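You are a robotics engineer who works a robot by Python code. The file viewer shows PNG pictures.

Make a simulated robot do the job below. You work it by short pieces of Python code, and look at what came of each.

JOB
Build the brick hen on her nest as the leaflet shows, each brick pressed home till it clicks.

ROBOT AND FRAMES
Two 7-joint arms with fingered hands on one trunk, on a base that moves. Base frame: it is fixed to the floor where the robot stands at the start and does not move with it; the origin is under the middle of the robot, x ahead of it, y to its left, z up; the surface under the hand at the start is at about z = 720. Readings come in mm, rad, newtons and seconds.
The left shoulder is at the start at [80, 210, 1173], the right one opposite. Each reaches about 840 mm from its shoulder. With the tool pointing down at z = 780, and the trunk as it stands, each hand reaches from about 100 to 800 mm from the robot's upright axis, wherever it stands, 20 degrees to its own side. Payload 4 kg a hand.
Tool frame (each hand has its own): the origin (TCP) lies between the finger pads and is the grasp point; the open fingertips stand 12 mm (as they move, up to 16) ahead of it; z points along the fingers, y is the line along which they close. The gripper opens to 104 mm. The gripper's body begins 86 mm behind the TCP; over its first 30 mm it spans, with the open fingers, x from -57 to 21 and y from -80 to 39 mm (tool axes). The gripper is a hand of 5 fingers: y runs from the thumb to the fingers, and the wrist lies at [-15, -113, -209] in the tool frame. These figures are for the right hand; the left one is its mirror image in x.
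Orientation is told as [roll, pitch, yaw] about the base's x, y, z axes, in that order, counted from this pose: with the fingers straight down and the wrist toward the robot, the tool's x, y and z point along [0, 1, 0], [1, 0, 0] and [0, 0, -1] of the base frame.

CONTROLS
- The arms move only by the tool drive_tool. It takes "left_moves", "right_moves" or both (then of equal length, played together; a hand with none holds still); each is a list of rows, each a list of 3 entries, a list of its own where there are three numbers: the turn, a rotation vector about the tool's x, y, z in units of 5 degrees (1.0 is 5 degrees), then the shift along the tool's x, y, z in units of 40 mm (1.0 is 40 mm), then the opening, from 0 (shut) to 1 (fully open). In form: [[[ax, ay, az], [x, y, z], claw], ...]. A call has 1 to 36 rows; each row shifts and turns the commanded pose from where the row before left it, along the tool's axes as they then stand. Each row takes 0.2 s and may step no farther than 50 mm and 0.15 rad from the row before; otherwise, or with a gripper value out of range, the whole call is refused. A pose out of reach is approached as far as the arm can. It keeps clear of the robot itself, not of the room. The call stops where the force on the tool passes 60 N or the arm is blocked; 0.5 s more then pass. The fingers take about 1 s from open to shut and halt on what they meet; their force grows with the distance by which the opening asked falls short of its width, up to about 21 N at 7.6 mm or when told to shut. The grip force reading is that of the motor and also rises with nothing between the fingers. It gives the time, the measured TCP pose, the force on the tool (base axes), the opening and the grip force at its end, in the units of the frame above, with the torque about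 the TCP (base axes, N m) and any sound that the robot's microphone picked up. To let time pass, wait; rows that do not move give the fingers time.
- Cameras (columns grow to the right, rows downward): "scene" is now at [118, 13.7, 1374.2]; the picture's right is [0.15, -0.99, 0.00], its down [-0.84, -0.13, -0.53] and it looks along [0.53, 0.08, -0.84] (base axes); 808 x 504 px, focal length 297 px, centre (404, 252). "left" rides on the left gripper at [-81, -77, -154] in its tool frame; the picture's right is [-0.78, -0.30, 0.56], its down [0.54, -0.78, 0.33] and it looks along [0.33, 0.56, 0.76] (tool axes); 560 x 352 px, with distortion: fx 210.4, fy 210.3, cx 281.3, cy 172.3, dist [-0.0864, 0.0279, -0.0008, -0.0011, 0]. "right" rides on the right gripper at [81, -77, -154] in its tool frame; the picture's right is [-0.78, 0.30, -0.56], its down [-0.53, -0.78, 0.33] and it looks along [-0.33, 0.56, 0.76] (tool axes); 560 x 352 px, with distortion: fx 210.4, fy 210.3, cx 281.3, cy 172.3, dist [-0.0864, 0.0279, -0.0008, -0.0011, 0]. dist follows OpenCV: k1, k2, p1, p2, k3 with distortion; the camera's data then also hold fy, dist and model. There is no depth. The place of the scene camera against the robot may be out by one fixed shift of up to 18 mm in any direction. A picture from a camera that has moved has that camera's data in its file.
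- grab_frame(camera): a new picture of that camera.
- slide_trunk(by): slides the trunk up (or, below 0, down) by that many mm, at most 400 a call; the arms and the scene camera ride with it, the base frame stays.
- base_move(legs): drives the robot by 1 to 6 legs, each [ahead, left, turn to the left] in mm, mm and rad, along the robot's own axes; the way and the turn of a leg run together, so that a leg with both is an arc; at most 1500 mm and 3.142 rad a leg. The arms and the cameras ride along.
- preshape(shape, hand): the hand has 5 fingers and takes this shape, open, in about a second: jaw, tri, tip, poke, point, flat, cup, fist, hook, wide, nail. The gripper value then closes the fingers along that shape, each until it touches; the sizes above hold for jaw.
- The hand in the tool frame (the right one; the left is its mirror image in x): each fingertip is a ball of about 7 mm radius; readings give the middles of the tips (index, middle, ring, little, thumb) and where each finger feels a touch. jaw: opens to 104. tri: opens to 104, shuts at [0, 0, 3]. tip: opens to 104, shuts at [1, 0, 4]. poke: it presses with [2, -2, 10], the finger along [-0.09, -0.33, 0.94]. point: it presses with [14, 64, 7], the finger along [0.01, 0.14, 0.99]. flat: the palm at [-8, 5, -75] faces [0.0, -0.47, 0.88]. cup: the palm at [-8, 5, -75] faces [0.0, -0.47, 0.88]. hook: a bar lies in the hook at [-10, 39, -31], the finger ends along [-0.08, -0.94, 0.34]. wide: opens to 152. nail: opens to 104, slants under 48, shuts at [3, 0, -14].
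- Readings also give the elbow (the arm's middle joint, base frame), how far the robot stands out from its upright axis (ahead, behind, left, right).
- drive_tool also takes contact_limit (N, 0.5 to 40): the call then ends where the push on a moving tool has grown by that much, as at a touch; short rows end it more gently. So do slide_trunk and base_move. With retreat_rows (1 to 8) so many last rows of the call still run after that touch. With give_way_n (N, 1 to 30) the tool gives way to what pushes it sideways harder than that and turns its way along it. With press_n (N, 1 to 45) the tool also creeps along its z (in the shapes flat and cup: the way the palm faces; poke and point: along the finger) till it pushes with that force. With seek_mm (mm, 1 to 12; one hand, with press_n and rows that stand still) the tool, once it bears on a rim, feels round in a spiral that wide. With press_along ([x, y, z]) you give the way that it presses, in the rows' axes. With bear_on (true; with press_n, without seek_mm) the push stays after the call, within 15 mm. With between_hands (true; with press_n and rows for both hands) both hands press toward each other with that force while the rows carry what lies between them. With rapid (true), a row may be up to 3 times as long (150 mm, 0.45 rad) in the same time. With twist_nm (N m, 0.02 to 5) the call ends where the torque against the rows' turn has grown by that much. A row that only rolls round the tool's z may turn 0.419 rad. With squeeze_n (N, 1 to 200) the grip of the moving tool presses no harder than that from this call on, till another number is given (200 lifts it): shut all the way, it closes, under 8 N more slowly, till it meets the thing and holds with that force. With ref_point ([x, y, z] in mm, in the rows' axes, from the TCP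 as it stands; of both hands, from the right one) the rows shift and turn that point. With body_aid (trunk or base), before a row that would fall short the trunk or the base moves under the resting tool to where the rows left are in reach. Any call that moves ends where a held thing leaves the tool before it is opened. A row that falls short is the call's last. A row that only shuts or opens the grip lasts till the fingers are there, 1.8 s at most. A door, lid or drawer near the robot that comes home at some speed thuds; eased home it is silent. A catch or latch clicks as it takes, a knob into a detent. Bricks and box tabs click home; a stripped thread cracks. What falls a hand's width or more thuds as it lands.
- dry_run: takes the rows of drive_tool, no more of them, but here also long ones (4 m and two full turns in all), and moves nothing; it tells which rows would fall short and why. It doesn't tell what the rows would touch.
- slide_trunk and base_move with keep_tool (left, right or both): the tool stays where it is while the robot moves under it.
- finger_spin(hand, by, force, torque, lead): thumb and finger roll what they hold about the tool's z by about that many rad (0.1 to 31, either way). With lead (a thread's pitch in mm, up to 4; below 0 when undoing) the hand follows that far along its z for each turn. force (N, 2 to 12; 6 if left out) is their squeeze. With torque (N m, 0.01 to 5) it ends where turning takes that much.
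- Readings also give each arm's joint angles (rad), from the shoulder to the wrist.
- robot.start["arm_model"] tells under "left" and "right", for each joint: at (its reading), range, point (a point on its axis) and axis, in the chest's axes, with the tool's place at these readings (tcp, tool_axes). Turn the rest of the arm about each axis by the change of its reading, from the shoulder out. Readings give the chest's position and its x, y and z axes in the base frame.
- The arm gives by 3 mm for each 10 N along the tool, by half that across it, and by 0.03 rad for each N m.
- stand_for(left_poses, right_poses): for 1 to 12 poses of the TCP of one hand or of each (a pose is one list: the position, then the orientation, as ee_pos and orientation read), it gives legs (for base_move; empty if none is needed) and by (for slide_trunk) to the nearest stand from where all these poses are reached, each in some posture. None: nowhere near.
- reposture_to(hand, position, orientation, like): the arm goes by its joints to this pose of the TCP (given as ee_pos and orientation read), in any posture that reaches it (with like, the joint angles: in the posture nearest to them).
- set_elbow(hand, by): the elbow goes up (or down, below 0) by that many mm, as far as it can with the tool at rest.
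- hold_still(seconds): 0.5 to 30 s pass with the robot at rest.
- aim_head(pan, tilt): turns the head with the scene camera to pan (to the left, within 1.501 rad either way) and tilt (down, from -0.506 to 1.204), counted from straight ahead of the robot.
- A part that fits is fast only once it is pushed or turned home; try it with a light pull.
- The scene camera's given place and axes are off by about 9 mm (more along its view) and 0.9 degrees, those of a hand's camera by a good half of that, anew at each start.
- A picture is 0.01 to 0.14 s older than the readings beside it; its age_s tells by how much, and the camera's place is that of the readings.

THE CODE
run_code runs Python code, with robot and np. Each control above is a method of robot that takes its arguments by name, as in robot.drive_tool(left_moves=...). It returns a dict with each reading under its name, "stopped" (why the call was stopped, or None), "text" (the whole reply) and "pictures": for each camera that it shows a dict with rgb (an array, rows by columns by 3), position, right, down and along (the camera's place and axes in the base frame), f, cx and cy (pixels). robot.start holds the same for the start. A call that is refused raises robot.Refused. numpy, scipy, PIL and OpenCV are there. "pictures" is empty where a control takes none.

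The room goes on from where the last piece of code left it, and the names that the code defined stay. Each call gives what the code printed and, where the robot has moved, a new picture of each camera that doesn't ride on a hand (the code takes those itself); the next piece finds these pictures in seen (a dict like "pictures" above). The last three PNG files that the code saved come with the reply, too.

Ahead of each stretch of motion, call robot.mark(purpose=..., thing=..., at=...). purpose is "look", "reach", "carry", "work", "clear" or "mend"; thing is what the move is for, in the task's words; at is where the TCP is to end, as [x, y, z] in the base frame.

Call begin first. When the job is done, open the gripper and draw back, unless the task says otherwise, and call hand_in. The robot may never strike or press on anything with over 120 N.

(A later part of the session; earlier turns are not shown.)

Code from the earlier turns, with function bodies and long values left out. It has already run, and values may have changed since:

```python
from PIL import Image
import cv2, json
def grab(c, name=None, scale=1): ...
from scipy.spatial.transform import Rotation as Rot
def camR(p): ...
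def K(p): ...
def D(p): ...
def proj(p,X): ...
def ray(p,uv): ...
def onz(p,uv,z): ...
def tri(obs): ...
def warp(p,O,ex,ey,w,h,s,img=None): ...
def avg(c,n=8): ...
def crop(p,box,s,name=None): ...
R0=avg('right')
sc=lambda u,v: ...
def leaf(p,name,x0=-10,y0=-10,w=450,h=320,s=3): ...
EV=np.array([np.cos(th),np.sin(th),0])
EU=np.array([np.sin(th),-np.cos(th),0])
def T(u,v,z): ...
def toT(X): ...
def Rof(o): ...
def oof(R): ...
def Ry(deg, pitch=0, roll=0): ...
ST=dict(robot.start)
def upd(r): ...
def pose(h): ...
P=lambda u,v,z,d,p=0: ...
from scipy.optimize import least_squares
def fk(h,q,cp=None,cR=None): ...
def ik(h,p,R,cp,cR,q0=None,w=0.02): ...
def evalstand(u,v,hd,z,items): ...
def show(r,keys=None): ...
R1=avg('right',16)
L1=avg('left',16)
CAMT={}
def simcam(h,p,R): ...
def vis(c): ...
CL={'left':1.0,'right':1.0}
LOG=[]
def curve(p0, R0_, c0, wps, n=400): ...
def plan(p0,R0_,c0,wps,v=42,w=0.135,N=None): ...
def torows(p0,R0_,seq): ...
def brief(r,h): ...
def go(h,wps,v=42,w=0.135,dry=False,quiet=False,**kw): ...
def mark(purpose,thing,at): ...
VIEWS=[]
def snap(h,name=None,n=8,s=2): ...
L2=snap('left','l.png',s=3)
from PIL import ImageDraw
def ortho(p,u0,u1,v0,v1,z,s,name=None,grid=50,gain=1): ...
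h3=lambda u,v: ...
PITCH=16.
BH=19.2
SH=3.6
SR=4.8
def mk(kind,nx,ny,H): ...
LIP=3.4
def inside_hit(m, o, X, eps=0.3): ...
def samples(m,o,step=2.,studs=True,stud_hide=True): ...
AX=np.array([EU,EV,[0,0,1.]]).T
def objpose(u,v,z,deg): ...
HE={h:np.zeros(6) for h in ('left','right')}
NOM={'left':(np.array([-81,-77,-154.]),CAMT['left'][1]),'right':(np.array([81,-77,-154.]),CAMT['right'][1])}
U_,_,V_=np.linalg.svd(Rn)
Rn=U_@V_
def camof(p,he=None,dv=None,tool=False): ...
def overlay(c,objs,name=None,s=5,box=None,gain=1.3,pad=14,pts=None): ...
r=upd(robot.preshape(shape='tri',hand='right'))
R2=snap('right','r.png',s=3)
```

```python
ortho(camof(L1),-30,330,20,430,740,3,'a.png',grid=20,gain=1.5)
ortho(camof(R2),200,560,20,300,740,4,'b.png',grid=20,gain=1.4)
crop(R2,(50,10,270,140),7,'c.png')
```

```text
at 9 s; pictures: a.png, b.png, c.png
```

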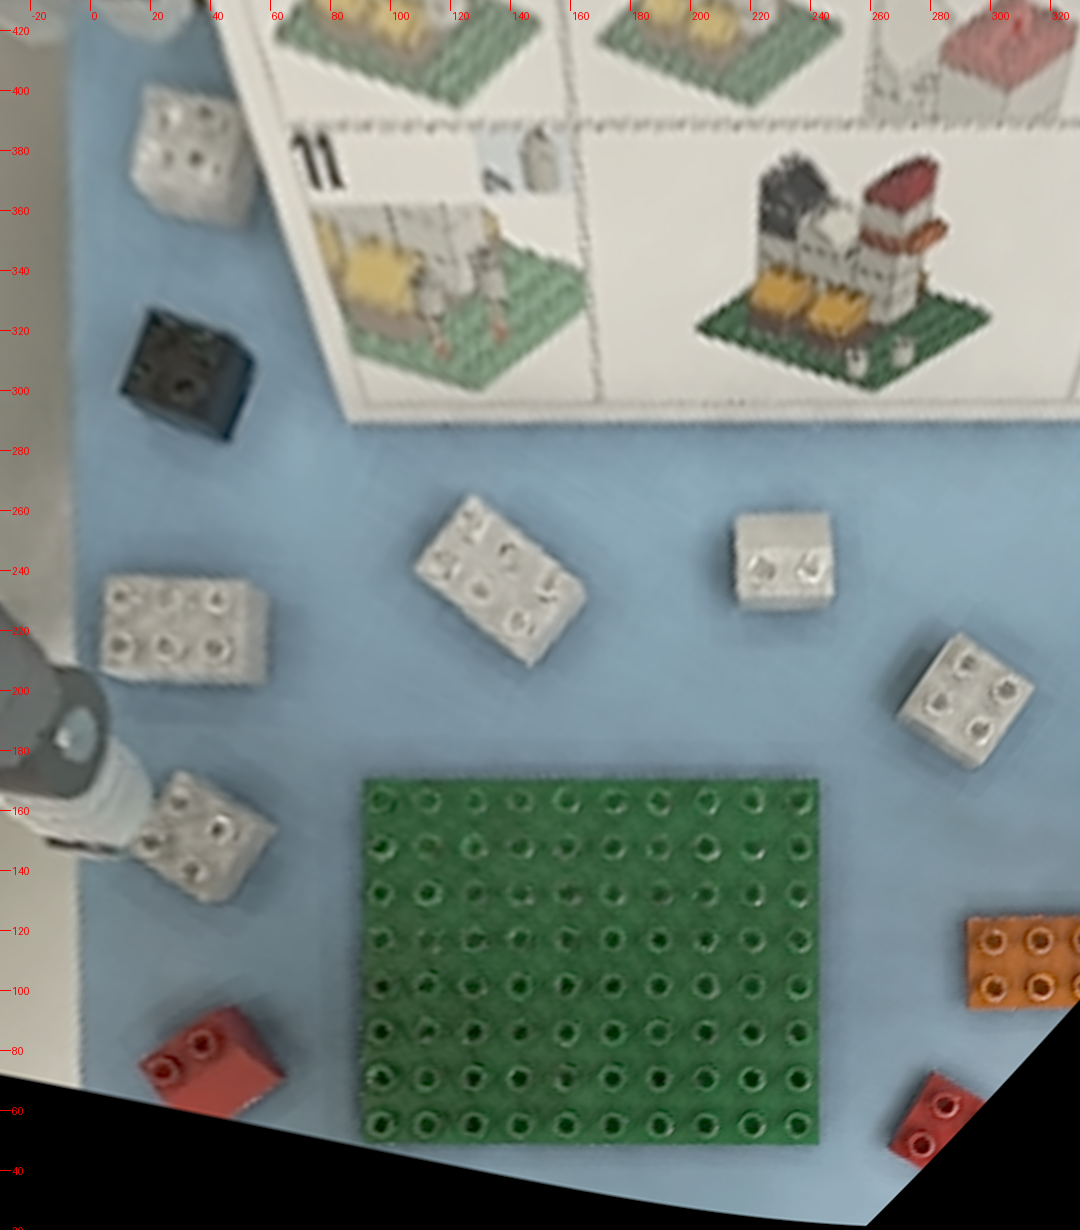

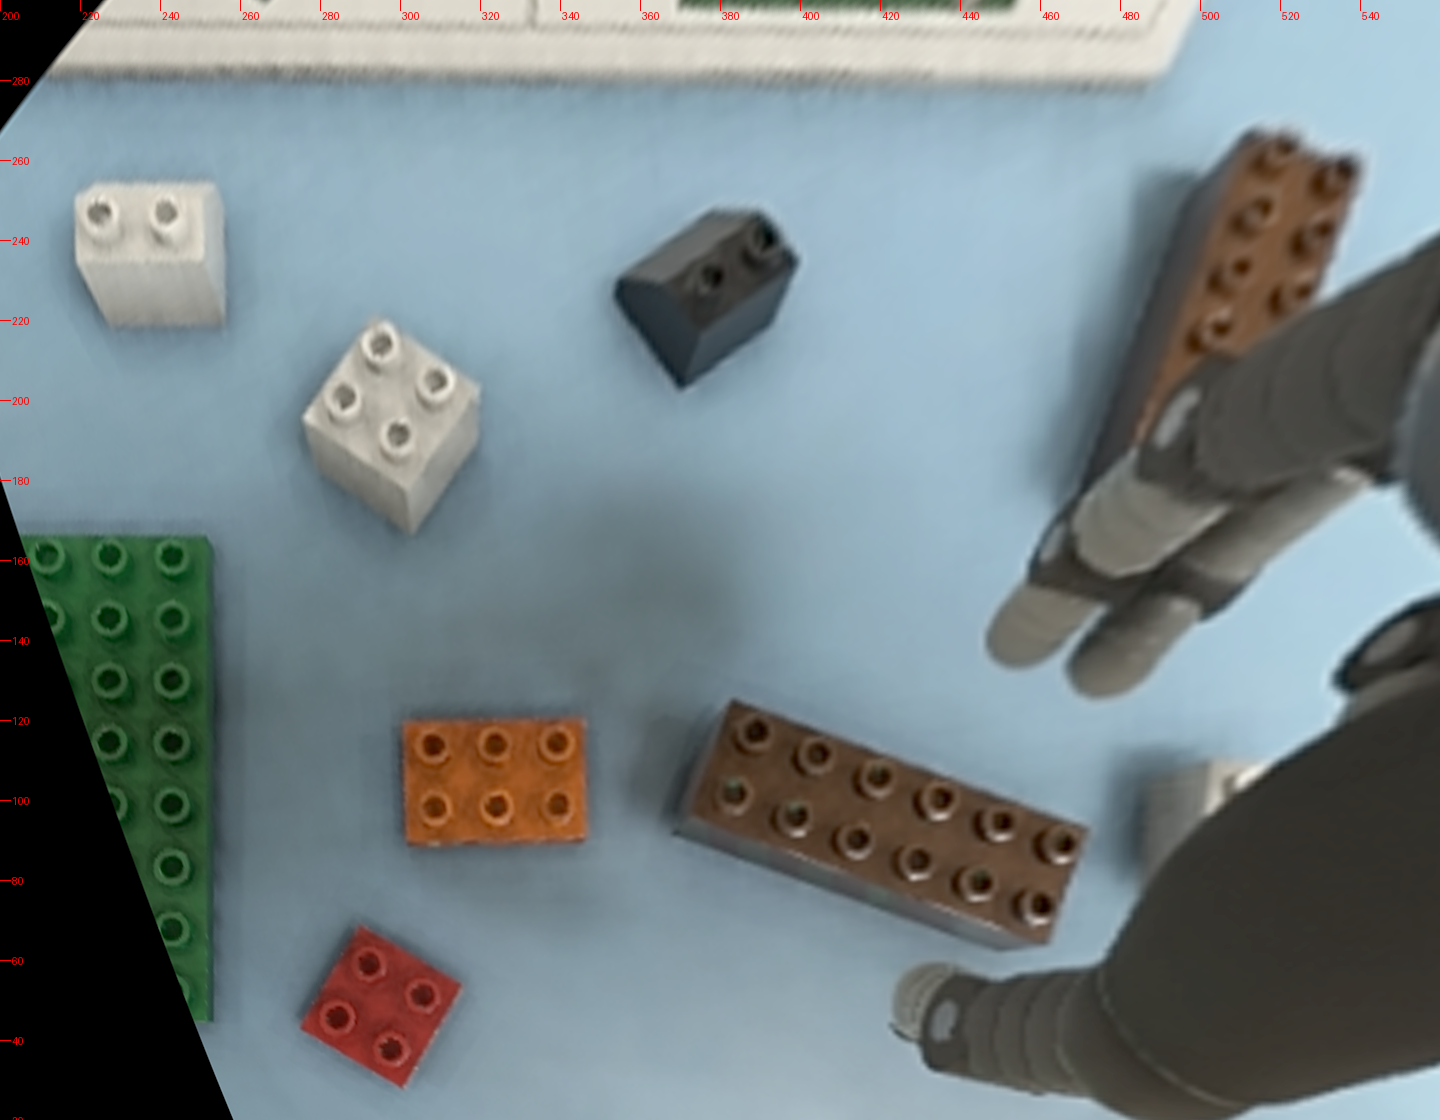

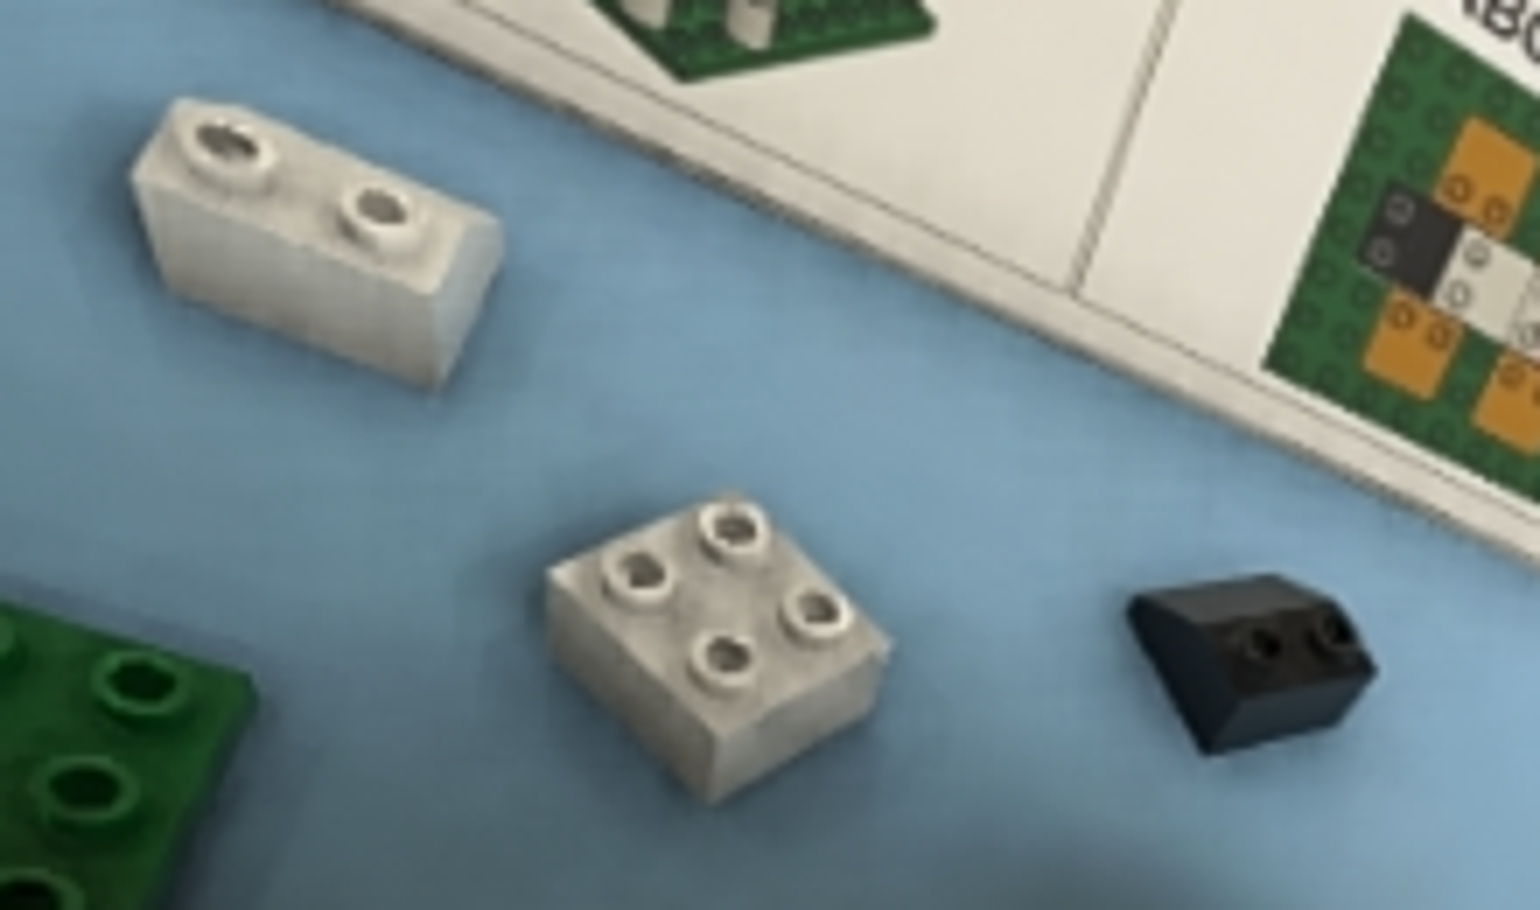

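```python
SH=4.0; ZT=719.
def newobj(kind,nx,ny,H,u,v,yaw,z=0): return dict(m=mk(kind,nx,ny,H),x=np.array([u,v,z,yaw],float))
OB={'plate':newobj('box',10,8,3.2,166,108.5,0),'brA':newobj('box',6,2,BH,423,93,-19.5),'brB':newobj('box',6,2,BH,509,217,70.5),
'orange':newobj('box',3,2,6.4,322,107,1),'redp':newobj('box',2,2,6.4,291,50,-30),'w22a':newobj('box',2,2,BH,295,198,-35),
'wsl':newobj('slope',2,2,BH,233,247,90),'bsl':newobj('slope',2,2,BH,379,237,124),'w23a':newobj('box',3,2,BH,134,239,-38),
'w23b':newobj('box',3,2,BH,27,221,-1),'w22b':newobj('box',2,2,BH,32,151,-35),'rsl':newobj('slope',2,2,BH,36,71,-55),
'blk':newobj('box',2,2,BH,26,311,-18),'w22c':newobj('box',2,2,BH,28,383,-10)}
def wpose(o,x=None,zt=None):
    x=o['x'] if x is None else x
    return objpose(x[0],x[1],x[2]+(ZT if zt is None else zt),x[3])
def lum(p):
    if 'lum' not in p: p['lum']=np.log(p['rgb'].astype(np.float32).mean(2)+8)
    return p['lum']
PS=0.25
gx,gy=np.meshgrid(np.arange(-20,21)*PS,np.arange(-20,21)*PS); gr=np.hypot(gx,gy)
TM=(gr<=4.6).astype(np.float32); TP=(1/(1+np.exp(-(gr-2.9)/0.45))).astype(np.float32); TP=(TP-(TP*TM).sum()/TM.sum())*TM; TP/=np.linalg.norm(TP)
def studmaps(p,c,m,t,R,rad):
    n=int(rad/PS)+20; a,b=np.meshgrid(np.arange(-n,n+1)*PS,np.arange(-n,n+1)*PS); out=[]
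    for s in m['studs']:
        X=(s+[0,0,SH]+np.stack([a,b,0*a],-1))@R.T+t
        c0=(s+[0,0,SH])@R.T+t; d=c0-c['position']
        uv0=proj(c,c0)
        if d@c['along']<0.45*np.linalg.norm(d) or not(5<uv0[0]<554 and 5<uv0[1]<346): out.append(None); continue
        uv=proj(c,X).astype(np.float32); I=cv2.remap(lum(p),uv[...,0],uv[...,1],cv2.INTER_CUBIC,borderMode=cv2.BORDER_REPLICATE)
        cc=cv2.matchTemplate(I,TP,cv2.TM_CCORR); m1=cv2.matchTemplate(I,TM,cv2.TM_CCORR); m2=cv2.matchTemplate(I*I,TM,cv2.TM_CCORR)
        sd=np.sqrt(np.maximum(m2-m1*m1/TM.sum(),0)+TM.sum()*0.03**2)
        out.append((cc/sd,cc))
    return out
def peak(M):
    j,i=np.unravel_index(np.argmax(M),M.shape); n=M.shape[0]//2
    if min(i,j)==0 or max(i,j)==M.shape[0]-1: return None
    f=lambda a,b,c:0.5*(a-c)/(a-2*b+c-1e-12)
    return np.array([i-n+f(*M[j,i-1:i+2]),j-n+f(*M[j-1:j+2,i])])*PS,(j,i)
def detect(p,c,m,t,R,rad=6,thr=0.5,loc=1.75,skip=None):
    mp=studmaps(p,c,m,t,R,rad+loc)
    if skip is not None: mp=[None if k else a for a,k in zip(mp,skip)]
    ok=[a for a in mp if a is not None]
    if not ok: return []
    Sm=sum(np.maximum(a[0],0)**2 for a in ok); n=Sm.shape[0]//2; k=int(loc/PS)
    Sm=Sm[k:-k,k:-k]; j,i=np.unravel_index(np.argmax(Sm),Sm.shape); j+=k; i+=k; base=np.array([i-n,j-n])*PS
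    out=[]
    for s,a in zip(m['studs'],mp):
        if a is None: continue
        pk=peak(a[1][j-k:j+k+1,i-k:i+k+1])
        if pk is None: continue
        sc_=a[0][j-k:j+k+1,i-k:i+k+1][pk[1]]
        if sc_<thr: continue
        X=(s+[0,0,SH]+np.r_[base+pk[0],0])@R.T+t
        out.append((s.copy(),proj(c,X),sc_))
    return out
R1['tp'],R1['tR']=R1['tp'],R1['tR']
VIS={0:['plate','brA','orange','redp','w22a','wsl','bsl','w23a','w23b','w22b','rsl'],1:['plate','brA','brB','orange','w22a','wsl','bsl','w23a'],
2:['plate','orange','redp','w22a','wsl','bsl','w23a','w23b','rsl','blk'],3:['brA','brB','orange','w22a','wsl','bsl'],4:['blk','w22c'],5:['plate','brA','orange','redp','w22a','wsl','bsl']}
def detect_all(rad=6):
    for k,names in VIS.items():
        p=VIEWS[k]; c=camof(p); p['obs']={}
        for n in names:
            p['obs'][n]=detect(p,c,OB[n]['m'],*wpose(OB[n]),rad=rad)
        print(k,p['h'],{n:len(a) for n,a in p['obs'].items()})
print([ (p['h'],toT(p['tp'])) for p in VIEWS])
detect_all(6)
def bundle(free_h=True,sp=0.8,sr=0.002,verbose=True):
    global ZT
    ks=[k for k in range(len(VIEWS)) if VIEWS[k].get('obs')]
    names=sorted({n for k in ks for n,a in VIEWS[k]['obs'].items() if a})
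    x0=np.r_[HE['left'],HE['right'],ZT,0,0,0,np.concatenate([OB[n]['x'][[0,1,3]] for n in names]),np.concatenate([VIEWS[k].get('dv',np.zeros(6)) for k in ks])]
    DATA=[[(names.index(n),n,np.array([a[0] for a in ob]),np.array([a[1] for a in ob])) for n,ob in VIEWS[k]['obs'].items() if ob] for k in ks]
    def f(x,parts=False):
        he={'left':x[:6],'right':x[6:12]}; ox=x[16:16+3*len(names)].reshape(-1,3); dv=x[16+3*len(names):].reshape(-1,6); res=[]
        ps=[]
        for i,n in enumerate(names):
            dz=x[13] if n=='plate' else x[14] if OB[n]['m']['H']<10 else 0
            ps.append(objpose(ox[i,0],ox[i,1],x[12]+OB[n]['x'][2]+dz+SH,ox[i,2]))
        for a,k in enumerate(ks):
            c=camof(VIEWS[k],he[VIEWS[k]['h']],dv[a])
            X=np.concatenate([S@ps[i][1].T+ps[i][0] for i,n,S,uv in DATA[a]]); uv=np.concatenate([d[3] for d in DATA[a]])
            res.append((proj(c,X)-uv).ravel())
        if parts: return res
        r=np.concatenate(res)/0.3; r=np.sign(r)*np.sqrt(2*np.log1p(r*r/2))
        return np.r_[r,x[:3]/4,x[3:6]/0.008,x[6:9]/4,x[9:12]/0.008,x[13:16]/(3 if free_h else 1e-3),(dv[:,:3]/sp).ravel(),(dv[:,3:]/sr).ravel()]
    s=least_squares(f,x0,x_scale='jac',max_nfev=40); x=s.x
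    sd=np.sqrt(np.diag(np.linalg.inv(s.jac.T@s.jac)))
    HE['left']=x[:6]; HE['right']=x[6:12]; ZT=x[12]
    for i,n in enumerate(names): OB[n]['x'][[0,1,3]]=x[16+3*i:19+3*i]
    for a,k in enumerate(ks): VIEWS[k]['dv']=x[16+3*len(names):].reshape(-1,6)[a]
    if verbose:
        for i,h in enumerate(('left','right')): print(h,HE[h][:3].round(2),np.degrees(HE[h][3:]).round(2),'sd',sd[6*i:6*i+3].round(2),np.degrees(sd[6*i+3:6*i+6]).round(2))
        print('ZT %.2f sd %.2f'%(ZT,sd[12]),'dz plate/thin',x[13:15].round(2),sd[13:15].round(2))
        for k,r in zip(ks,f(x,True)): print(k,VIEWS[k]['h'],len(r)//2,'med %.2f'%np.median(abs(r)),(VIEWS[k]['dv'][:3]@AX).round(1),np.degrees(VIEWS[k]['dv'][3:]@AX).round(2))
        print({n:OB[n]['x'].round(1).tolist() for n in names})
    return x
x=bundle()
```

```text
[('left', array([151.7,  62. , 955.8])), ('right', array([444.1, 234.2, 938.3])), ('left', array([123.8, 209. , 955.3])), ('right', array([458.1, 268.1, 937.4])), ('left', array([-45.3, 430.3, 877.4])), ('right', array([421. ,  87.6, 791.3]))]
0 left {'plate': 69, 'brA': 4, 'orange': 6, 'redp': 4, 'w22a': 4, 'wsl': 2, 'bsl': 2, 'w23a': 4, 'w23b': 3, 'w22b': 4, 'rsl': 2}
1 right {'plate': 25, 'brA': 12, 'brB': 12, 'orange': 6, 'w22a': 4, 'wsl': 2, 'bsl': 2, 'w23a': 6}
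2 left {'plate': 80, 'orange': 5, 'redp': 2, 'w22a': 4, 'wsl': 2, 'bsl': 2, 'w23a': 6, 'w23b': 6, 'rsl': 2, 'blk': 2}
3 right {'brA': 3, 'brB': 11, 'orange': 5, 'w22a': 4, 'wsl': 2, 'bsl': 2}
4 left {'blk': 4, 'w22c': 4}
5 right {'plate': 10, 'brA': 12, 'orange': 6, 'redp': 4, 'w22a': 4, 'wsl': 2, 'bsl': 2}
left [-4.77  4.44 -2.84] [-0.27  0.13  0.03] sd [1.5  1.64 2.86] [0.17 0.15 0.19]
right [1.6  1.78 2.79] [ 0.2   0.44 -0.07] sd [1.51 1.3  2.86] [0.16 0.16 0.18]
ZT 720.53 sd 2.87 dz plate/thin [ 3.13 -0.07] [0.31 0.3 ]
0 left 104 med 0.13 [-0.1  0.1 -0. ] [-0.03 -0.03 -0.04]
1 right 69 med 0.08 [0.  0.1 0. ] [-0.07  0.04 -0.03]
2 left 111 med 0.08 [-0.2  0.   0.2] [0.   0.04 0.05]
3 right 27 med 0.06 [-0.2  0.   0.1] [ 0.04  0.01 -0.05]
4 left 8 med 0.04 [ 0.4 -0.2 -0.1] [-0.01 -0.02  0.01]
5 right 40 med 0.07 [ 0.1 -0.1 -0.2] [-0.01 -0.1   0.08]
{'blk': [30.8, 314.3, 0.0, -18.8], 'brA': [422.8, 97.0, 0.0, -19.7], 'brB': [512.7, 222.8, 0.0, 69.8], 'bsl': [378.9, 240.3, 0.0, 125.9], 'orange': [325.0, 110.9, 0.0, 1.4], 'plate': [169.7, 110.9, 0.0, 0.1], 'redp': [295.3, 51.2, 0.0, -30.4], 'rsl': [39.7, 73.5, 0.0, -54.3], 'w22a': [298.7, 200.6, 0.0, -34.3], 'w22b': [35.3, 152.4, 0.0, -29.8], 'w22c': [33.5, 389.5, 0.0, -11.2], 'w23a': [139.2, 241.8, 0.0, -39.2], 'w23b': [30.3, 224.8, 0.0, -2.1], 'wsl': [236.4, 250.8, 0.0, 90.4]}
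at 9 s; pictures: none, as the robot has not moved
```

```python
OB['plate']['m']=mk('box',10,8,6.4)
def redo_obs():
    for p in VIEWS:
        if 'obs' in p and 'plate' in p['obs']:
            for a in p['obs']['plate']: a[0][2]=6.4
redo_obs(); detect_all(2); x=bundle(free_h=False)
c=camof(R2)
overlay(c,[(OB[n]['m'],wpose(OB[n])) for n in ['w22a','wsl','bsl']],'a.png',s=7)
def tipcirc(c,tips,r=7):
    out=[]
    for t in tips:
        d=np.array(t)-c['position']; d/=np.linalg.norm(d); a=np.cross(d,[0,0,1]); a/=np.linalg.norm(a); b=np.cross(d,a)
        an=np.arange(24)*np.pi/12; out.append(proj(c,np.array(t)+r*(np.cos(an)[:,None]*a+np.sin(an)[:,None]*b)))
    return np.concatenate(out)
R2['tips']=np.array(ST['right_fingertips'])
overlay(c,[(OB[n]['m'],wpose(OB[n])) for n in ['brA']],'b.png',s=9,box=(195,150,335,290),pts=tipcirc(camof(R2,tool=True),R2['tips'][[0,1,4]]))
overlay(camof(R1),[(OB[n]['m'],wpose(OB[n])) for n in ['brB']],'c.png',s=8,box=(190,130,350,320),pts=tipcirc(camof(R1,tool=True),robot.start['right_fingertips']))
```

```text
0 left {'plate': 72, 'brA': 4, 'orange': 6, 'redp': 4, 'w22a': 4, 'wsl': 2, 'bsl': 2, 'w23a': 4, 'w23b': 3, 'w22b': 4, 'rsl': 2}
1 right {'plate': 25, 'brA': 12, 'brB': 12, 'orange': 6, 'w22a': 4, 'wsl': 2, 'bsl': 2, 'w23a': 6}
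2 left {'plate': 80, 'orange': 5, 'redp': 2, 'w22a': 4, 'wsl': 2, 'bsl': 2, 'w23a': 5, 'w23b': 6, 'rsl': 2, 'blk': 2}
3 right {'brA': 3, 'brB': 12, 'orange': 5, 'w22a': 4, 'wsl': 2, 'bsl': 2}
4 left {'blk': 4, 'w22c': 4}
5 right {'plate': 12, 'brA': 12, 'orange': 6, 'redp': 4, 'w22a': 4, 'wsl': 2, 'bsl': 2}
left [-4.99  4.59 -2.87] [-0.3   0.12  0.05] sd [1.48 1.63 2.86] [0.17 0.15 0.19]
right [1.52 1.9  2.82] [ 0.18  0.42 -0.08] sd [1.44 1.29 2.86] [0.15 0.13 0.17]
ZT 720.58 sd 2.86 dz plate/thin [-0. -0.] [0. 0.]
0 left 107 med 0.13 [-0.1  0.1 -0. ] [-0.03 -0.03 -0.04]
1 right 69 med 0.08 [-0.   0.1  0. ] [-0.08  0.03 -0.03]
2 left 110 med 0.08 [-0.2  0.   0.2] [0.   0.04 0.05]
3 right 28 med 0.08 [-0.2  0.1  0.1] [ 0.04  0.02 -0.05]
4 left 8 med 0.08 [ 0.4 -0.2 -0.1] [-0.01 -0.02  0.01]
5 right 42 med 0.07 [ 0.1 -0.1 -0.2] [ 0.   -0.11  0.08]
{'blk': [30.9, 314.2, 0.0, -18.8], 'brA': [422.8, 97.0, 0.0, -19.7], 'brB': [512.7, 222.8, 0.0, 69.7], 'bsl': [378.9, 240.2, 0.0, 125.9], 'orange': [325.1, 110.9, 0.0, 1.4], 'plate': [169.8, 110.9, 0.0, 0.1], 'redp': [295.3, 51.2, 0.0, -30.4], 'rsl': [39.7, 73.4, 0.0, -54.4], 'w22a': [298.7, 200.5, 0.0, -34.3], 'w22b': [35.4, 152.3, 0.0, -29.9], 'w22c': [33.6, 389.5, 0.0, -11.3], 'w23a': [139.3, 241.7, 0.0, -39.3], 'w23b': [30.4, 224.7, 0.0, -2.0], 'wsl': [236.5, 250.7, 0.0, 90.5]}
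at 9 s; pictures: a.png, b.png, c.png
```

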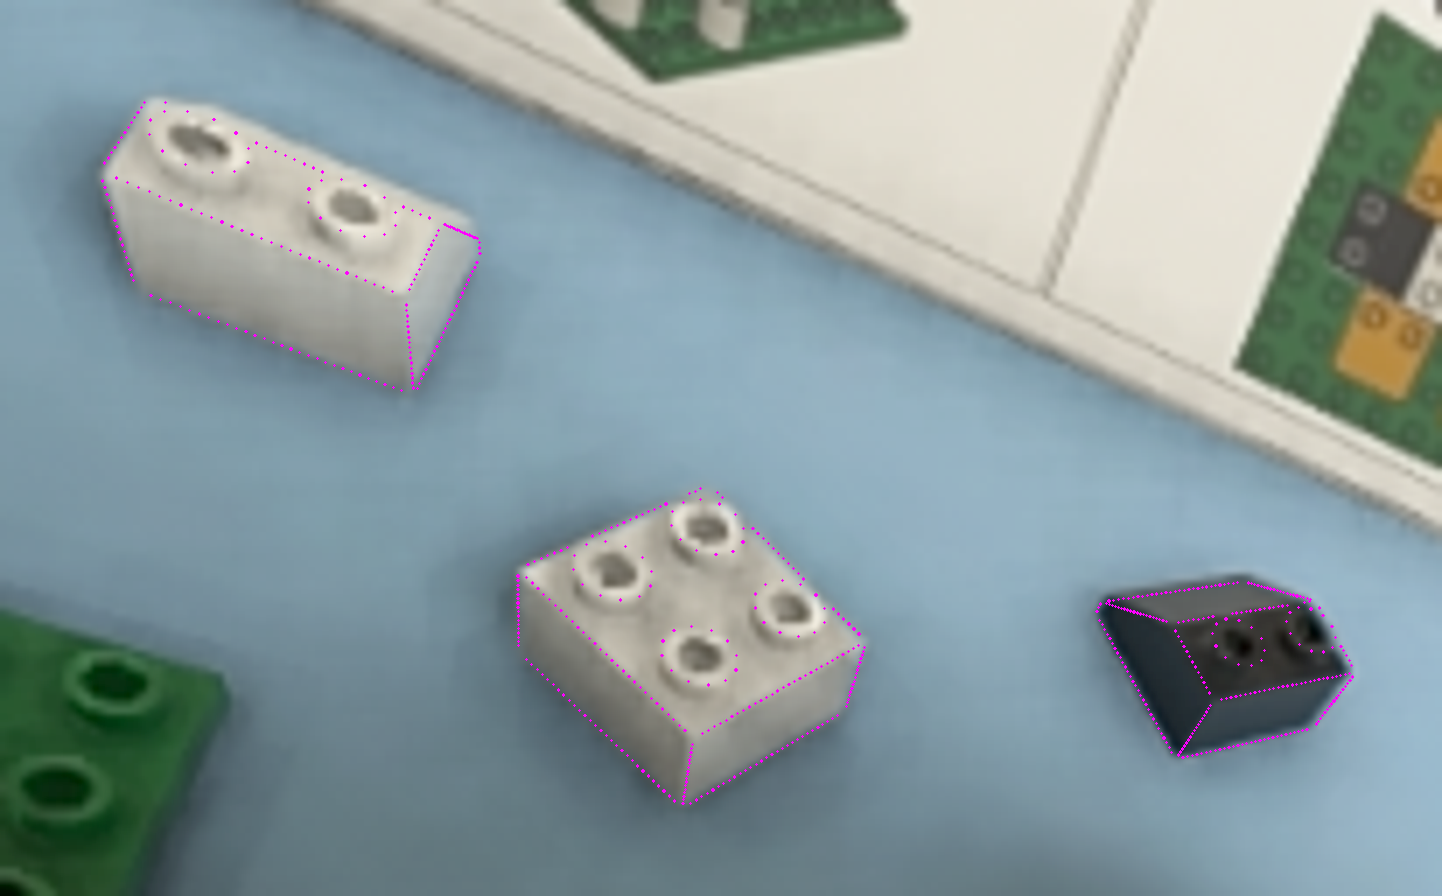

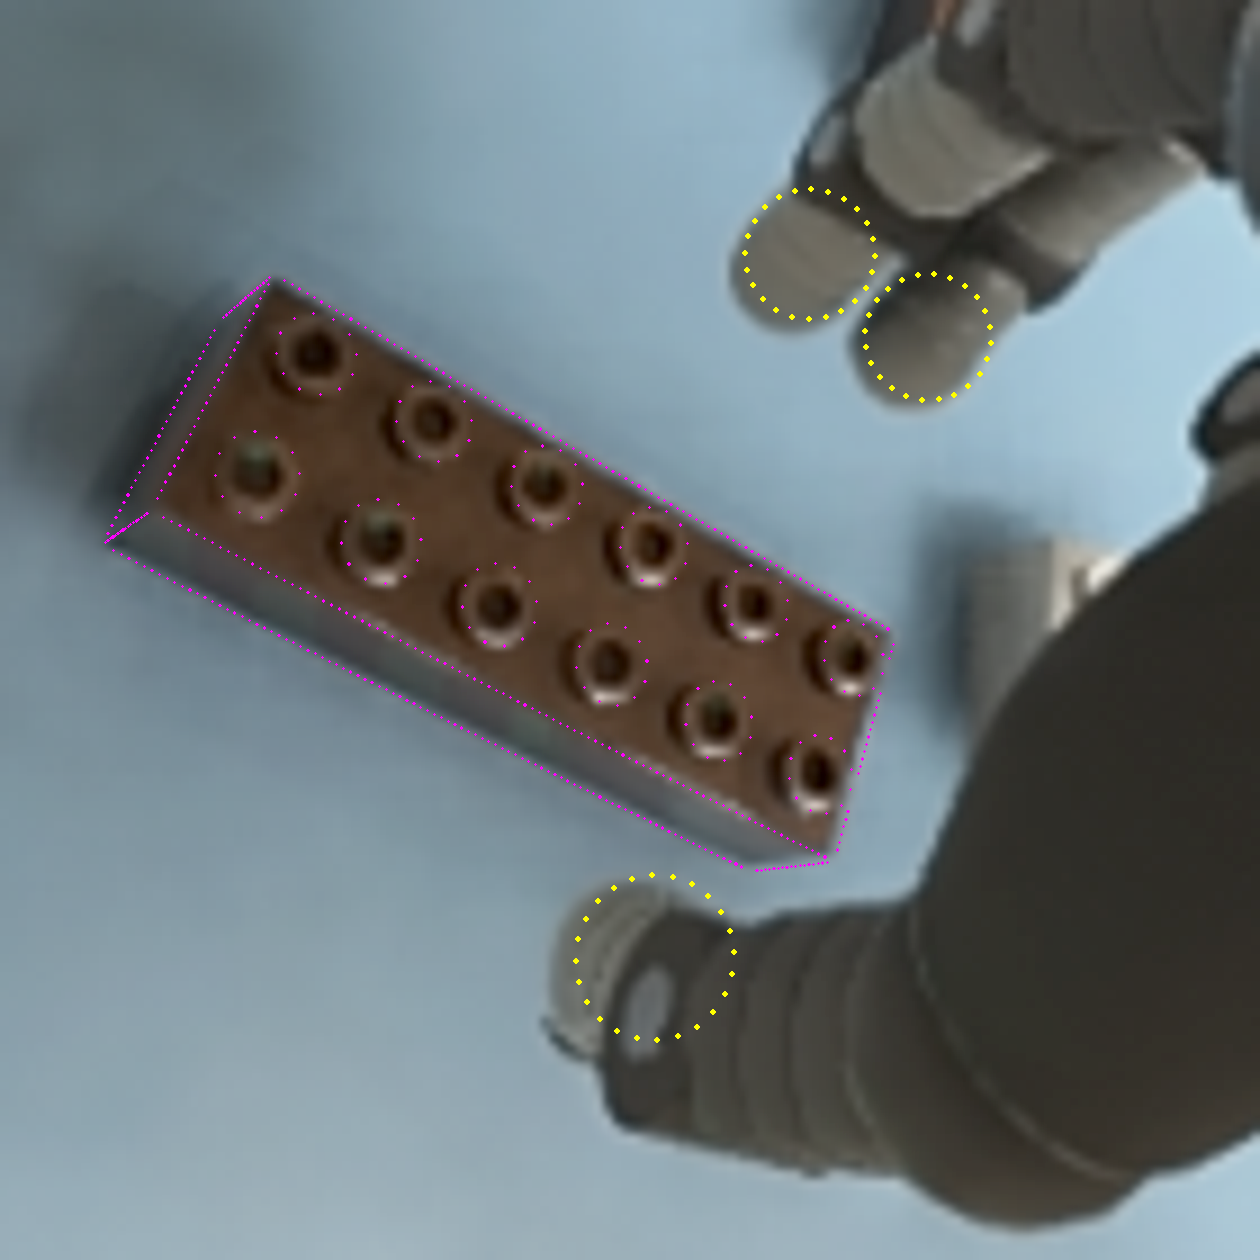

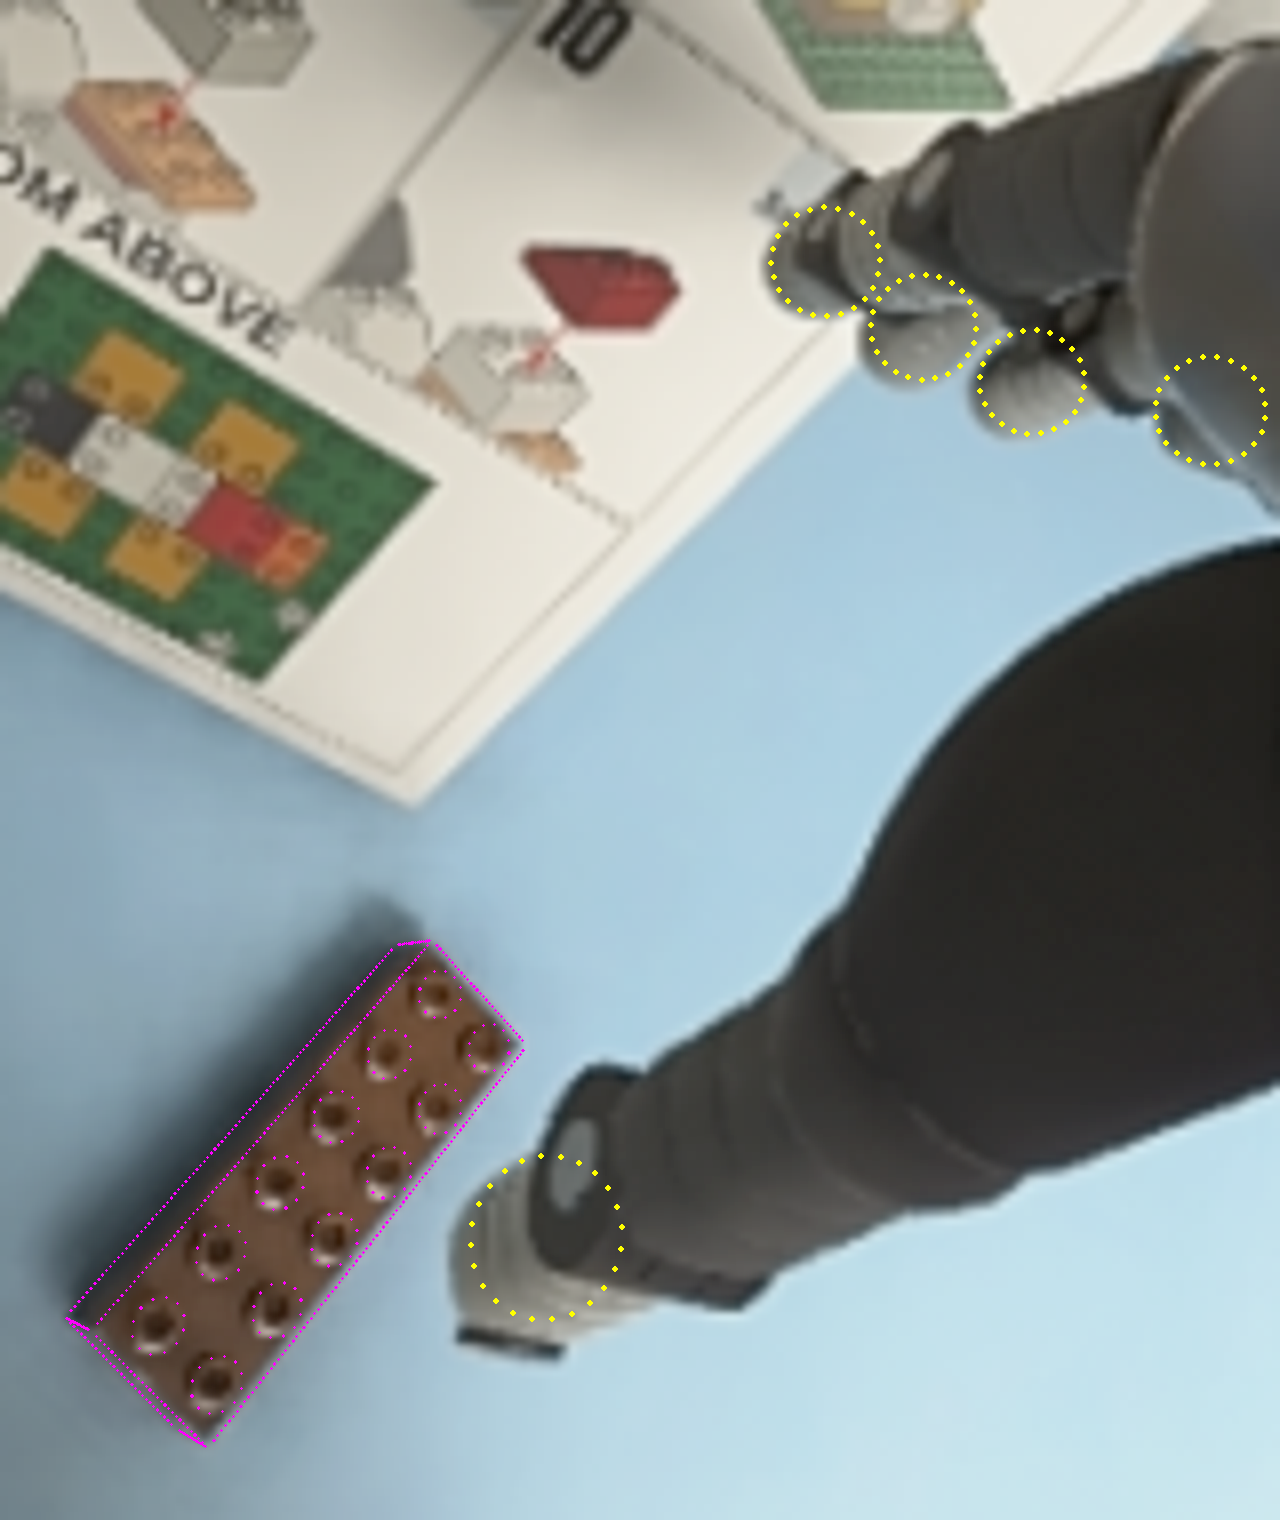

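```python
LIP=5.5
for n in ('wsl','bsl','rsl'): OB[n]['m']=mk('slope',2,2,BH)
def grip(h,c,n=1,**kw):
    r=upd(robot.drive_tool(**{h+'_moves':[[[0,0,0],[0,0,0],c]]*n},**kw)); CL[h]=c; LOG.append(r['text']); brief(r,h); print('   tips',r[h+'_fingertips']); return r
o=OB['brA']['x']
mark('reach','brown 2x6 brick (step 2)',T(o[0],o[1],738))
go('right',[(T(o[0],o[1],770),Ry(o[3]),0.52),(T(o[0],o[1],738),Ry(o[3]),0.48)],v=20)
grip('right',0.0)
R3=snap('right'); R3['tips']=np.array(ST['right_fingertips'])
overlay(camof(R3),[(OB[n]['m'],wpose(OB[n])) for n in ['brA']],'b.png',s=8,pad=25,pts=tipcirc(camof(R3,tool=True),R3['tips'][[0,1,4]]))
```

```text
t 9.7 stopped None right T [422.6  96.  738.6] ori [ -0.06   0.23 -19.44] F [0.1, 0.0, 0.2] M [0.02, -0.02, -0.01] w 50.1 gf 0.1 elbow [ 642. -178.  879.] q [-0.39 -0.14 -0.62  1.85 -0.7  -1.56  1.28]
   > right joints allow a turn about the tool's z of: [0.524, -2.793]
   err [-0.2 -1.   0.6] [ 0.23 -0.06 -0.27]
t 11.4 stopped None right T [422.7  96.1 738.8] ori [ -0.11   0.23 -19.49] F [0.5, -0.1, 0.1] M [-0.03, 0.01, -0.01] w 24.8 gf 21.0 elbow [ 642. -178.  879.] q [-0.39 -0.14 -0.62  1.85 -0.7  -1.56  1.28]
   > right_touch: [[9.2, 15.0, 4.7], [-8.3, 13.8, 3.9], -, -, [-0.2, -18.1, 2.4]]
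   > right joints allow a turn about the tool's z of: [0.524, -2.793]
   tips [[7.9, 19.1, 4.7], [-8.4, 18.5, 3.6], [-25.0, -7.0, -59.8], [-35.5, -7.2, -66.3], [0.3, -21.7, 3.0]]
at 11 s; pictures: scene, b.png
```

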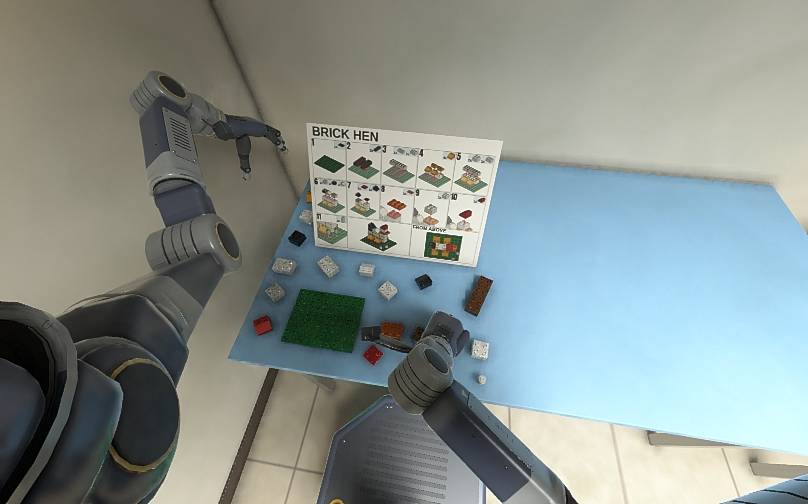

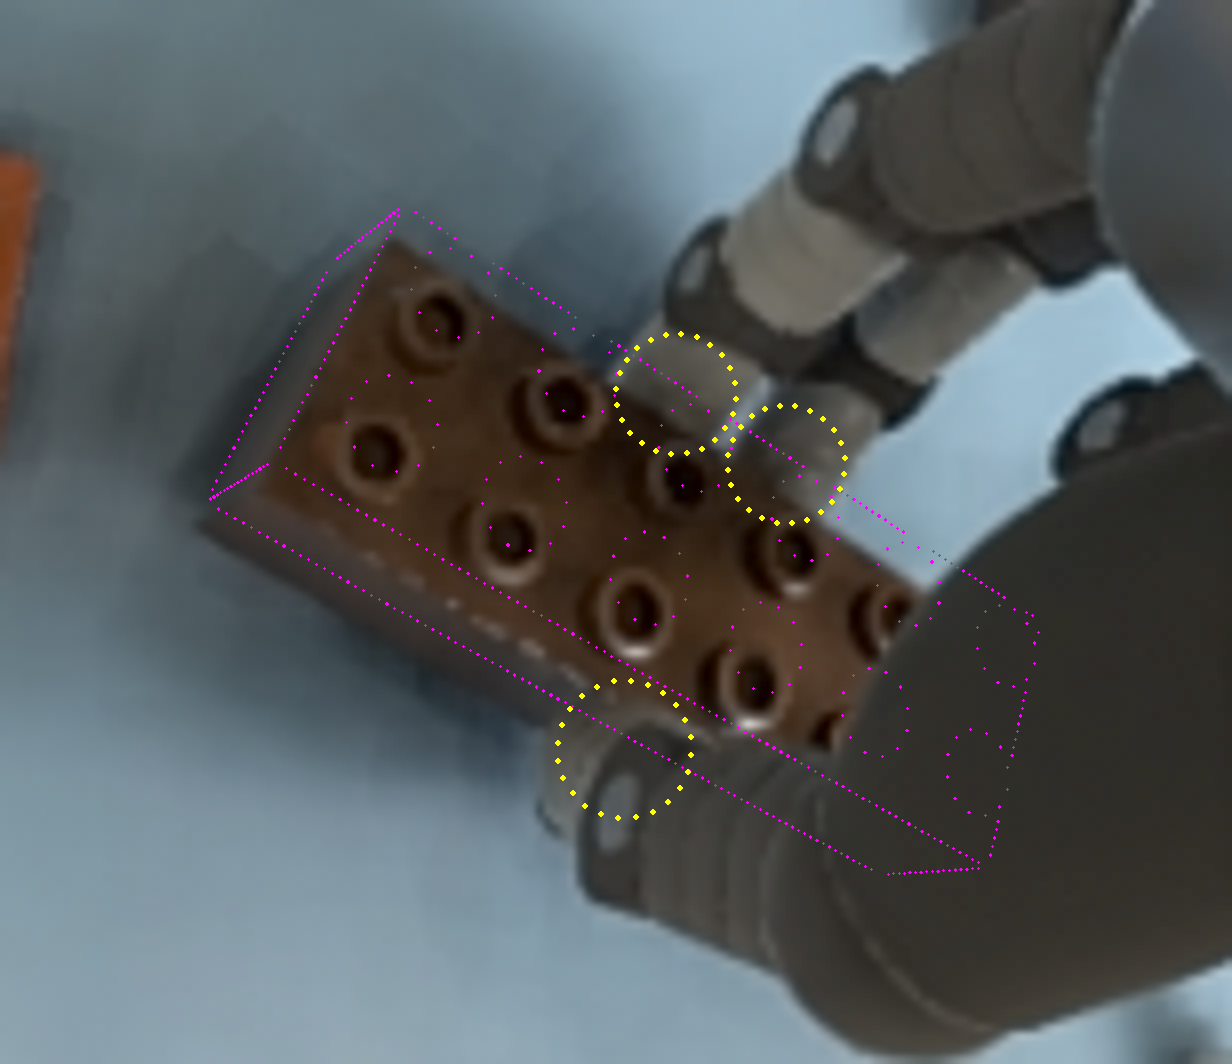

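```python
def lrgb(p):
    if 'lrgb' not in p: p['lrgb']=np.sqrt(p['rgb'].astype(np.float32)+4)
    return p['lrgb']
def edges(p,c,m,t,R,rad=2.,occ=(),mask=None,gmin=0.35,kinds=(0,1)):
    o=R.T@(c['position']-t); P,Tn,Kd=samples(m,o,1.5,studs=False)
    k=np.isin(Kd,kinds); P,Tn=P[k],Tn[k]; X=P@R.T+t
    k=np.ones(len(P),bool)
    for m2,(t2,R2_) in occ: k&=~inside_hit(m2,R2_.T@(c['position']-t2),(X-t2)@R2_,eps=-0.8)
    uv=proj(c,X); tn=proj(c,X+Tn@R.T*0.5)-uv; ln_=np.linalg.norm(tn,axis=1); tn/=ln_[:,None]+1e-9; nn=np.c_[-tn[:,1],tn[:,0]]
    k&=(uv[:,0]>4)&(uv[:,0]<555)&(uv[:,1]>4)&(uv[:,1]<347)&(ln_>0.12)
    if mask is not None: k&=~mask[np.clip(uv[:,1].round().astype(int),0,351),np.clip(uv[:,0].round().astype(int),0,559)]
    P,uv,tn,nn=P[k],uv[k],tn[k],nn[k]
    if len(P)==0: return P,uv,nn,np.zeros(0)
    s=np.arange(-rad-.5,rad+.51,.25); I=0
    for dt in (-.8,0,.8):
        Q=(uv[:,None]+s[None,:,None]*nn[:,None]+dt*tn[:,None]).astype(np.float32)
        I=I+cv2.remap(lrgb(p),Q[...,0],Q[...,1],cv2.INTER_CUBIC)/3
    G=np.linalg.norm(I[:,4:]-I[:,:-4],axis=2); ss=s[2:-2]
    j=np.argmax(G*np.exp(-.5*(ss/(rad*.9))**2),1); 
    for _ in range(3):
        jj=np.clip(j,1,len(ss)-2); ar=np.arange(len(j)); j=np.where(G[ar,jj+1]>G[ar,jj],jj+1,np.where(G[ar,jj-1]>G[ar,jj],jj-1,jj))
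    k=(j>0)&(j<len(ss)-1); j=np.clip(j,1,len(ss)-2); a,b,d=G[ar,j-1],G[ar,j],G[ar,j+1]
    off=ss[j]+np.clip(0.5*(a-d)/(a-2*b+d-1e-9),-1,1)*.25; k&=b>gmin
    return P[k],(uv+off[:,None]*nn)[k],nn[k],np.minimum(b[k]/1.5,1)
def fingermask(p):
    # thumb and palm as seen by this hand's camera, from the fingertip reading
    M=np.zeros((352,560),np.uint8)
    if 'tips' not in p: return M>0
    c=camof(p,tool=True); sx=1 if p['h']=='right' else -1; t=p['tips'][4]
    chain=[(t,9.5),(t+[0,-4,-12],10),(t+[0,-7,-25],11),(t+[2*sx,-3,-45],15),(np.array([5*sx,-30,-68.]),20),(np.array([0,-35,-95.]),26)]
    for (a,ra),(b,rb) in zip(chain[:-1],chain[1:]):
        cv2.fillConvexPoly(M,cv2.convexHull(np.r_[tipcirc(c,[a],ra),tipcirc(c,[b],rb)].round().astype(np.int32)),1)
    return M>0
def fitpose(p,c,m,t,R,sig=(5,5,1,1.5,1.5,10),rad=6,occ=(),use_edges=True,erad=(2.5,1.5,1.2),use_studs=True,verbose=True,kinds=(0,1),skip=None,prior=None):
    # sig: prior in the brick's own axes, mm and degrees
    t0,R0_=(t.copy(),R.copy()) if prior is None else prior; sg=np.r_[sig[:3],np.radians(sig[3:])]; mask=fingermask(p)
    x=np.r_[R0_.T@(t-t0),Rot.from_matrix(R0_.T@R).as_rotvec()]
    cur=lambda x:(t0+R0_@x[:3],R0_@Rot.from_rotvec(x[3:]).as_matrix())
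    stages=[('s',rad),('s',1.5)]*use_studs+[('e',e) for e in erad]*use_edges
    ob=[];ed=None
    for kind,rr in stages:
        t,R=cur(x)
        if use_studs:
            Sw=(m['studs']+[0,0,SH])@R.T+t; uv=proj(c,Sw).round().astype(int)
            sk=mask[np.clip(uv[:,1],0,351),np.clip(uv[:,0],0,559)].copy()
            for m2,(t2,R2_) in occ: sk|=inside_hit(m2,R2_.T@(c['position']-t2),(Sw-t2)@R2_,eps=-3)
            if skip is not None: sk|=skip
            ob=detect(p,c,m,t,R,rad=rr if kind=='s' else 1.0,skip=sk)
        if kind=='e': ed=edges(p,c,m,t,R,rr,occ,mask,kinds=kinds)
        def f(x,parts=False):
            t,R=cur(x); r1=r2=np.zeros(0)
            if ob: r1=(proj(c,(np.array([a[0] for a in ob])+[0,0,SH])@R.T+t)-np.array([a[1] for a in ob])).ravel()
            if ed is not None and len(ed[0]): r2=((proj(c,ed[0]@R.T+t)-ed[1])*ed[2]).sum(1)
            if parts: return r1,r2
            rob=lambda r:np.sign(r)*np.sqrt(2*np.log1p(r*r/2))
            return np.r_[rob(r1/(0.25 if rr<3 else 0.8)),rob(r2/0.4)*(0.45*np.sqrt(ed[3]) if len(r2) else 1),x/sg]
        s=least_squares(f,x,x_scale=np.r_[1,1,1,.02,.02,.02]); x=s.x
    sd=np.sqrt(np.diag(np.linalg.inv(s.jac.T@s.jac))); r1,r2=f(x,True)
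    if verbose: print('  fit: studs',len(ob),'med %.2f'%(np.median(abs(r1)) if len(r1) else 0),'edges',len(r2),'med %.2f'%(np.median(abs(r2)) if len(r2) else 0),'d',x[:3].round(1),np.degrees(x[3:]).round(1),'sd',sd[:3].round(2),np.degrees(sd[3:]).round(2))
    return cur(x)
def viewpose(p):
    dv=p.get('dv',np.zeros(6)); return p['tp']+dv[:3],Rot.from_rotvec(dv[3:]).as_matrix()@p['tR']
def totool(p,t,R): tp,tR=viewpose(p); return tR.T@(t-tp),tR.T@R
def toworld(p,t,R): tp,tR=viewpose(p); return tp+tR@t,tR@R
def descr(t,R): return 'T %s rpy %s'%(toT(t),np.degrees(Rot.from_matrix(AX.T@R).as_euler('xyz')).round(2))
def addobs(p,names,rad=3):
    c=camof(p); mask=fingermask(p); p['obs']={}
    for n in names:
        t,R=wpose(OB[n]); m=OB[n]['m']; Sw=(m['studs']+[0,0,SH])@R.T+t; uv=proj(c,Sw).round().astype(int)
        sk=mask[np.clip(uv[:,1],0,351),np.clip(uv[:,0],0,559)].copy()
        for m2,(t2,R2_) in p.get('occ',[])+[(OB[k]['m'],wpose(OB[k])) for k in OB if k!=n and not OB[k].get('held')]: sk|=inside_hit(m2,R2_.T@(c['position']-t2),(Sw-t2)@R2_,eps=-3)
        p['obs'][n]=detect(p,c,m,t,R,rad=rad,skip=sk,thr=0.6)
    print({n:len(a) for n,a in p['obs'].items()})
_snap=snap
def snap(h,name=None,n=8,s=2):
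    p=_snap(h,name,n,s); p['tips']=np.array(ST[h+'_fingertips']); return p
OB['brA']['held']=True
addobs(R3,['plate','orange','redp','w22a','wsl','bsl']); bundle(free_h=False)
t,R=fitpose(R3,camof(R3),OB['brA']['m'],*wpose(OB['brA'])); print(descr(t,R))
HELD={'right':('brA',)+totool(R3,t,R)}; print(HELD['right'][1].round(2))
R3m=dict(camof(R3)); R3m['rgb']=R3['rgb'].copy(); R3m['rgb'][fingermask(R3),2]=120
overlay(R3m,[(OB['brA']['m'],(t,R))],'b.png',s=6,pad=45)
```

```text
{'plate': 4, 'orange': 6, 'redp': 4, 'w22a': 4, 'wsl': 0, 'bsl': 2}
left [-5.16  4.74 -2.95] [-0.3   0.1   0.08] sd [1.41 1.54 2.85] [0.17 0.15 0.18]
right [1.64 1.54 2.91] [ 0.24  0.47 -0.06] sd [1.35 1.18 2.85] [0.14 0.12 0.17]
ZT 720.75 sd 2.86 dz plate/thin [-0.  0.] [0. 0.]
0 left 107 med 0.13 [-0.1  0.1 -0. ] [-0.02 -0.03 -0.04]
1 right 69 med 0.08 [-0.   0.1  0.1] [-0.09  0.03 -0.05]
2 left 110 med 0.07 [-0.2  0.1  0.2] [-0.01  0.05  0.04]
3 right 28 med 0.08 [-0.2  0.   0.1] [ 0.02  0.02 -0.07]
4 left 8 med 0.08 [ 0.4 -0.2 -0.1] [-0.   -0.02  0.01]
5 right 42 med 0.07 [ 0.1  0.1 -0.1] [-0.02 -0.09  0.06]
6 right 20 med 0.08 [-0.  -0.2 -0.2] [ 0.05 -0.03  0.06]
{'blk': [30.9, 314.4, 0.0, -18.8], 'brA': [422.7, 97.0, 0.0, -19.7], 'brB': [512.6, 222.7, 0.0, 69.7], 'bsl': [378.9, 240.3, 0.0, 125.4], 'orange': [325.0, 111.0, 0.0, 1.4], 'plate': [169.7, 111.0, 0.0, 0.1], 'redp': [295.2, 51.3, 0.0, -30.4], 'rsl': [39.6, 73.6, 0.0, -54.4], 'w22a': [298.7, 200.6, 0.0, -34.4], 'w22b': [35.4, 152.5, 0.0, -29.9], 'w22c': [33.6, 389.6, 0.0, -11.3], 'w23a': [139.2, 241.8, 0.0, -39.3], 'w23b': [30.3, 224.9, 0.0, -2.1], 'wsl': [236.5, 250.8, 0.0, 90.4]}
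  fit: studs 7 med 0.09 edges 124 med 0.30 d [ 0.4 -4.8 -0.3] [-0.5 -0.6 -1.2] sd [0.26 0.32 0.46] [0.52 0.45 0.28]
T [421.4  92.3 720.5] rpy [ -0.54  -0.59 -20.93]
[ 0.02 -3.78 18.11]
at 11 s; pictures: b.png
```

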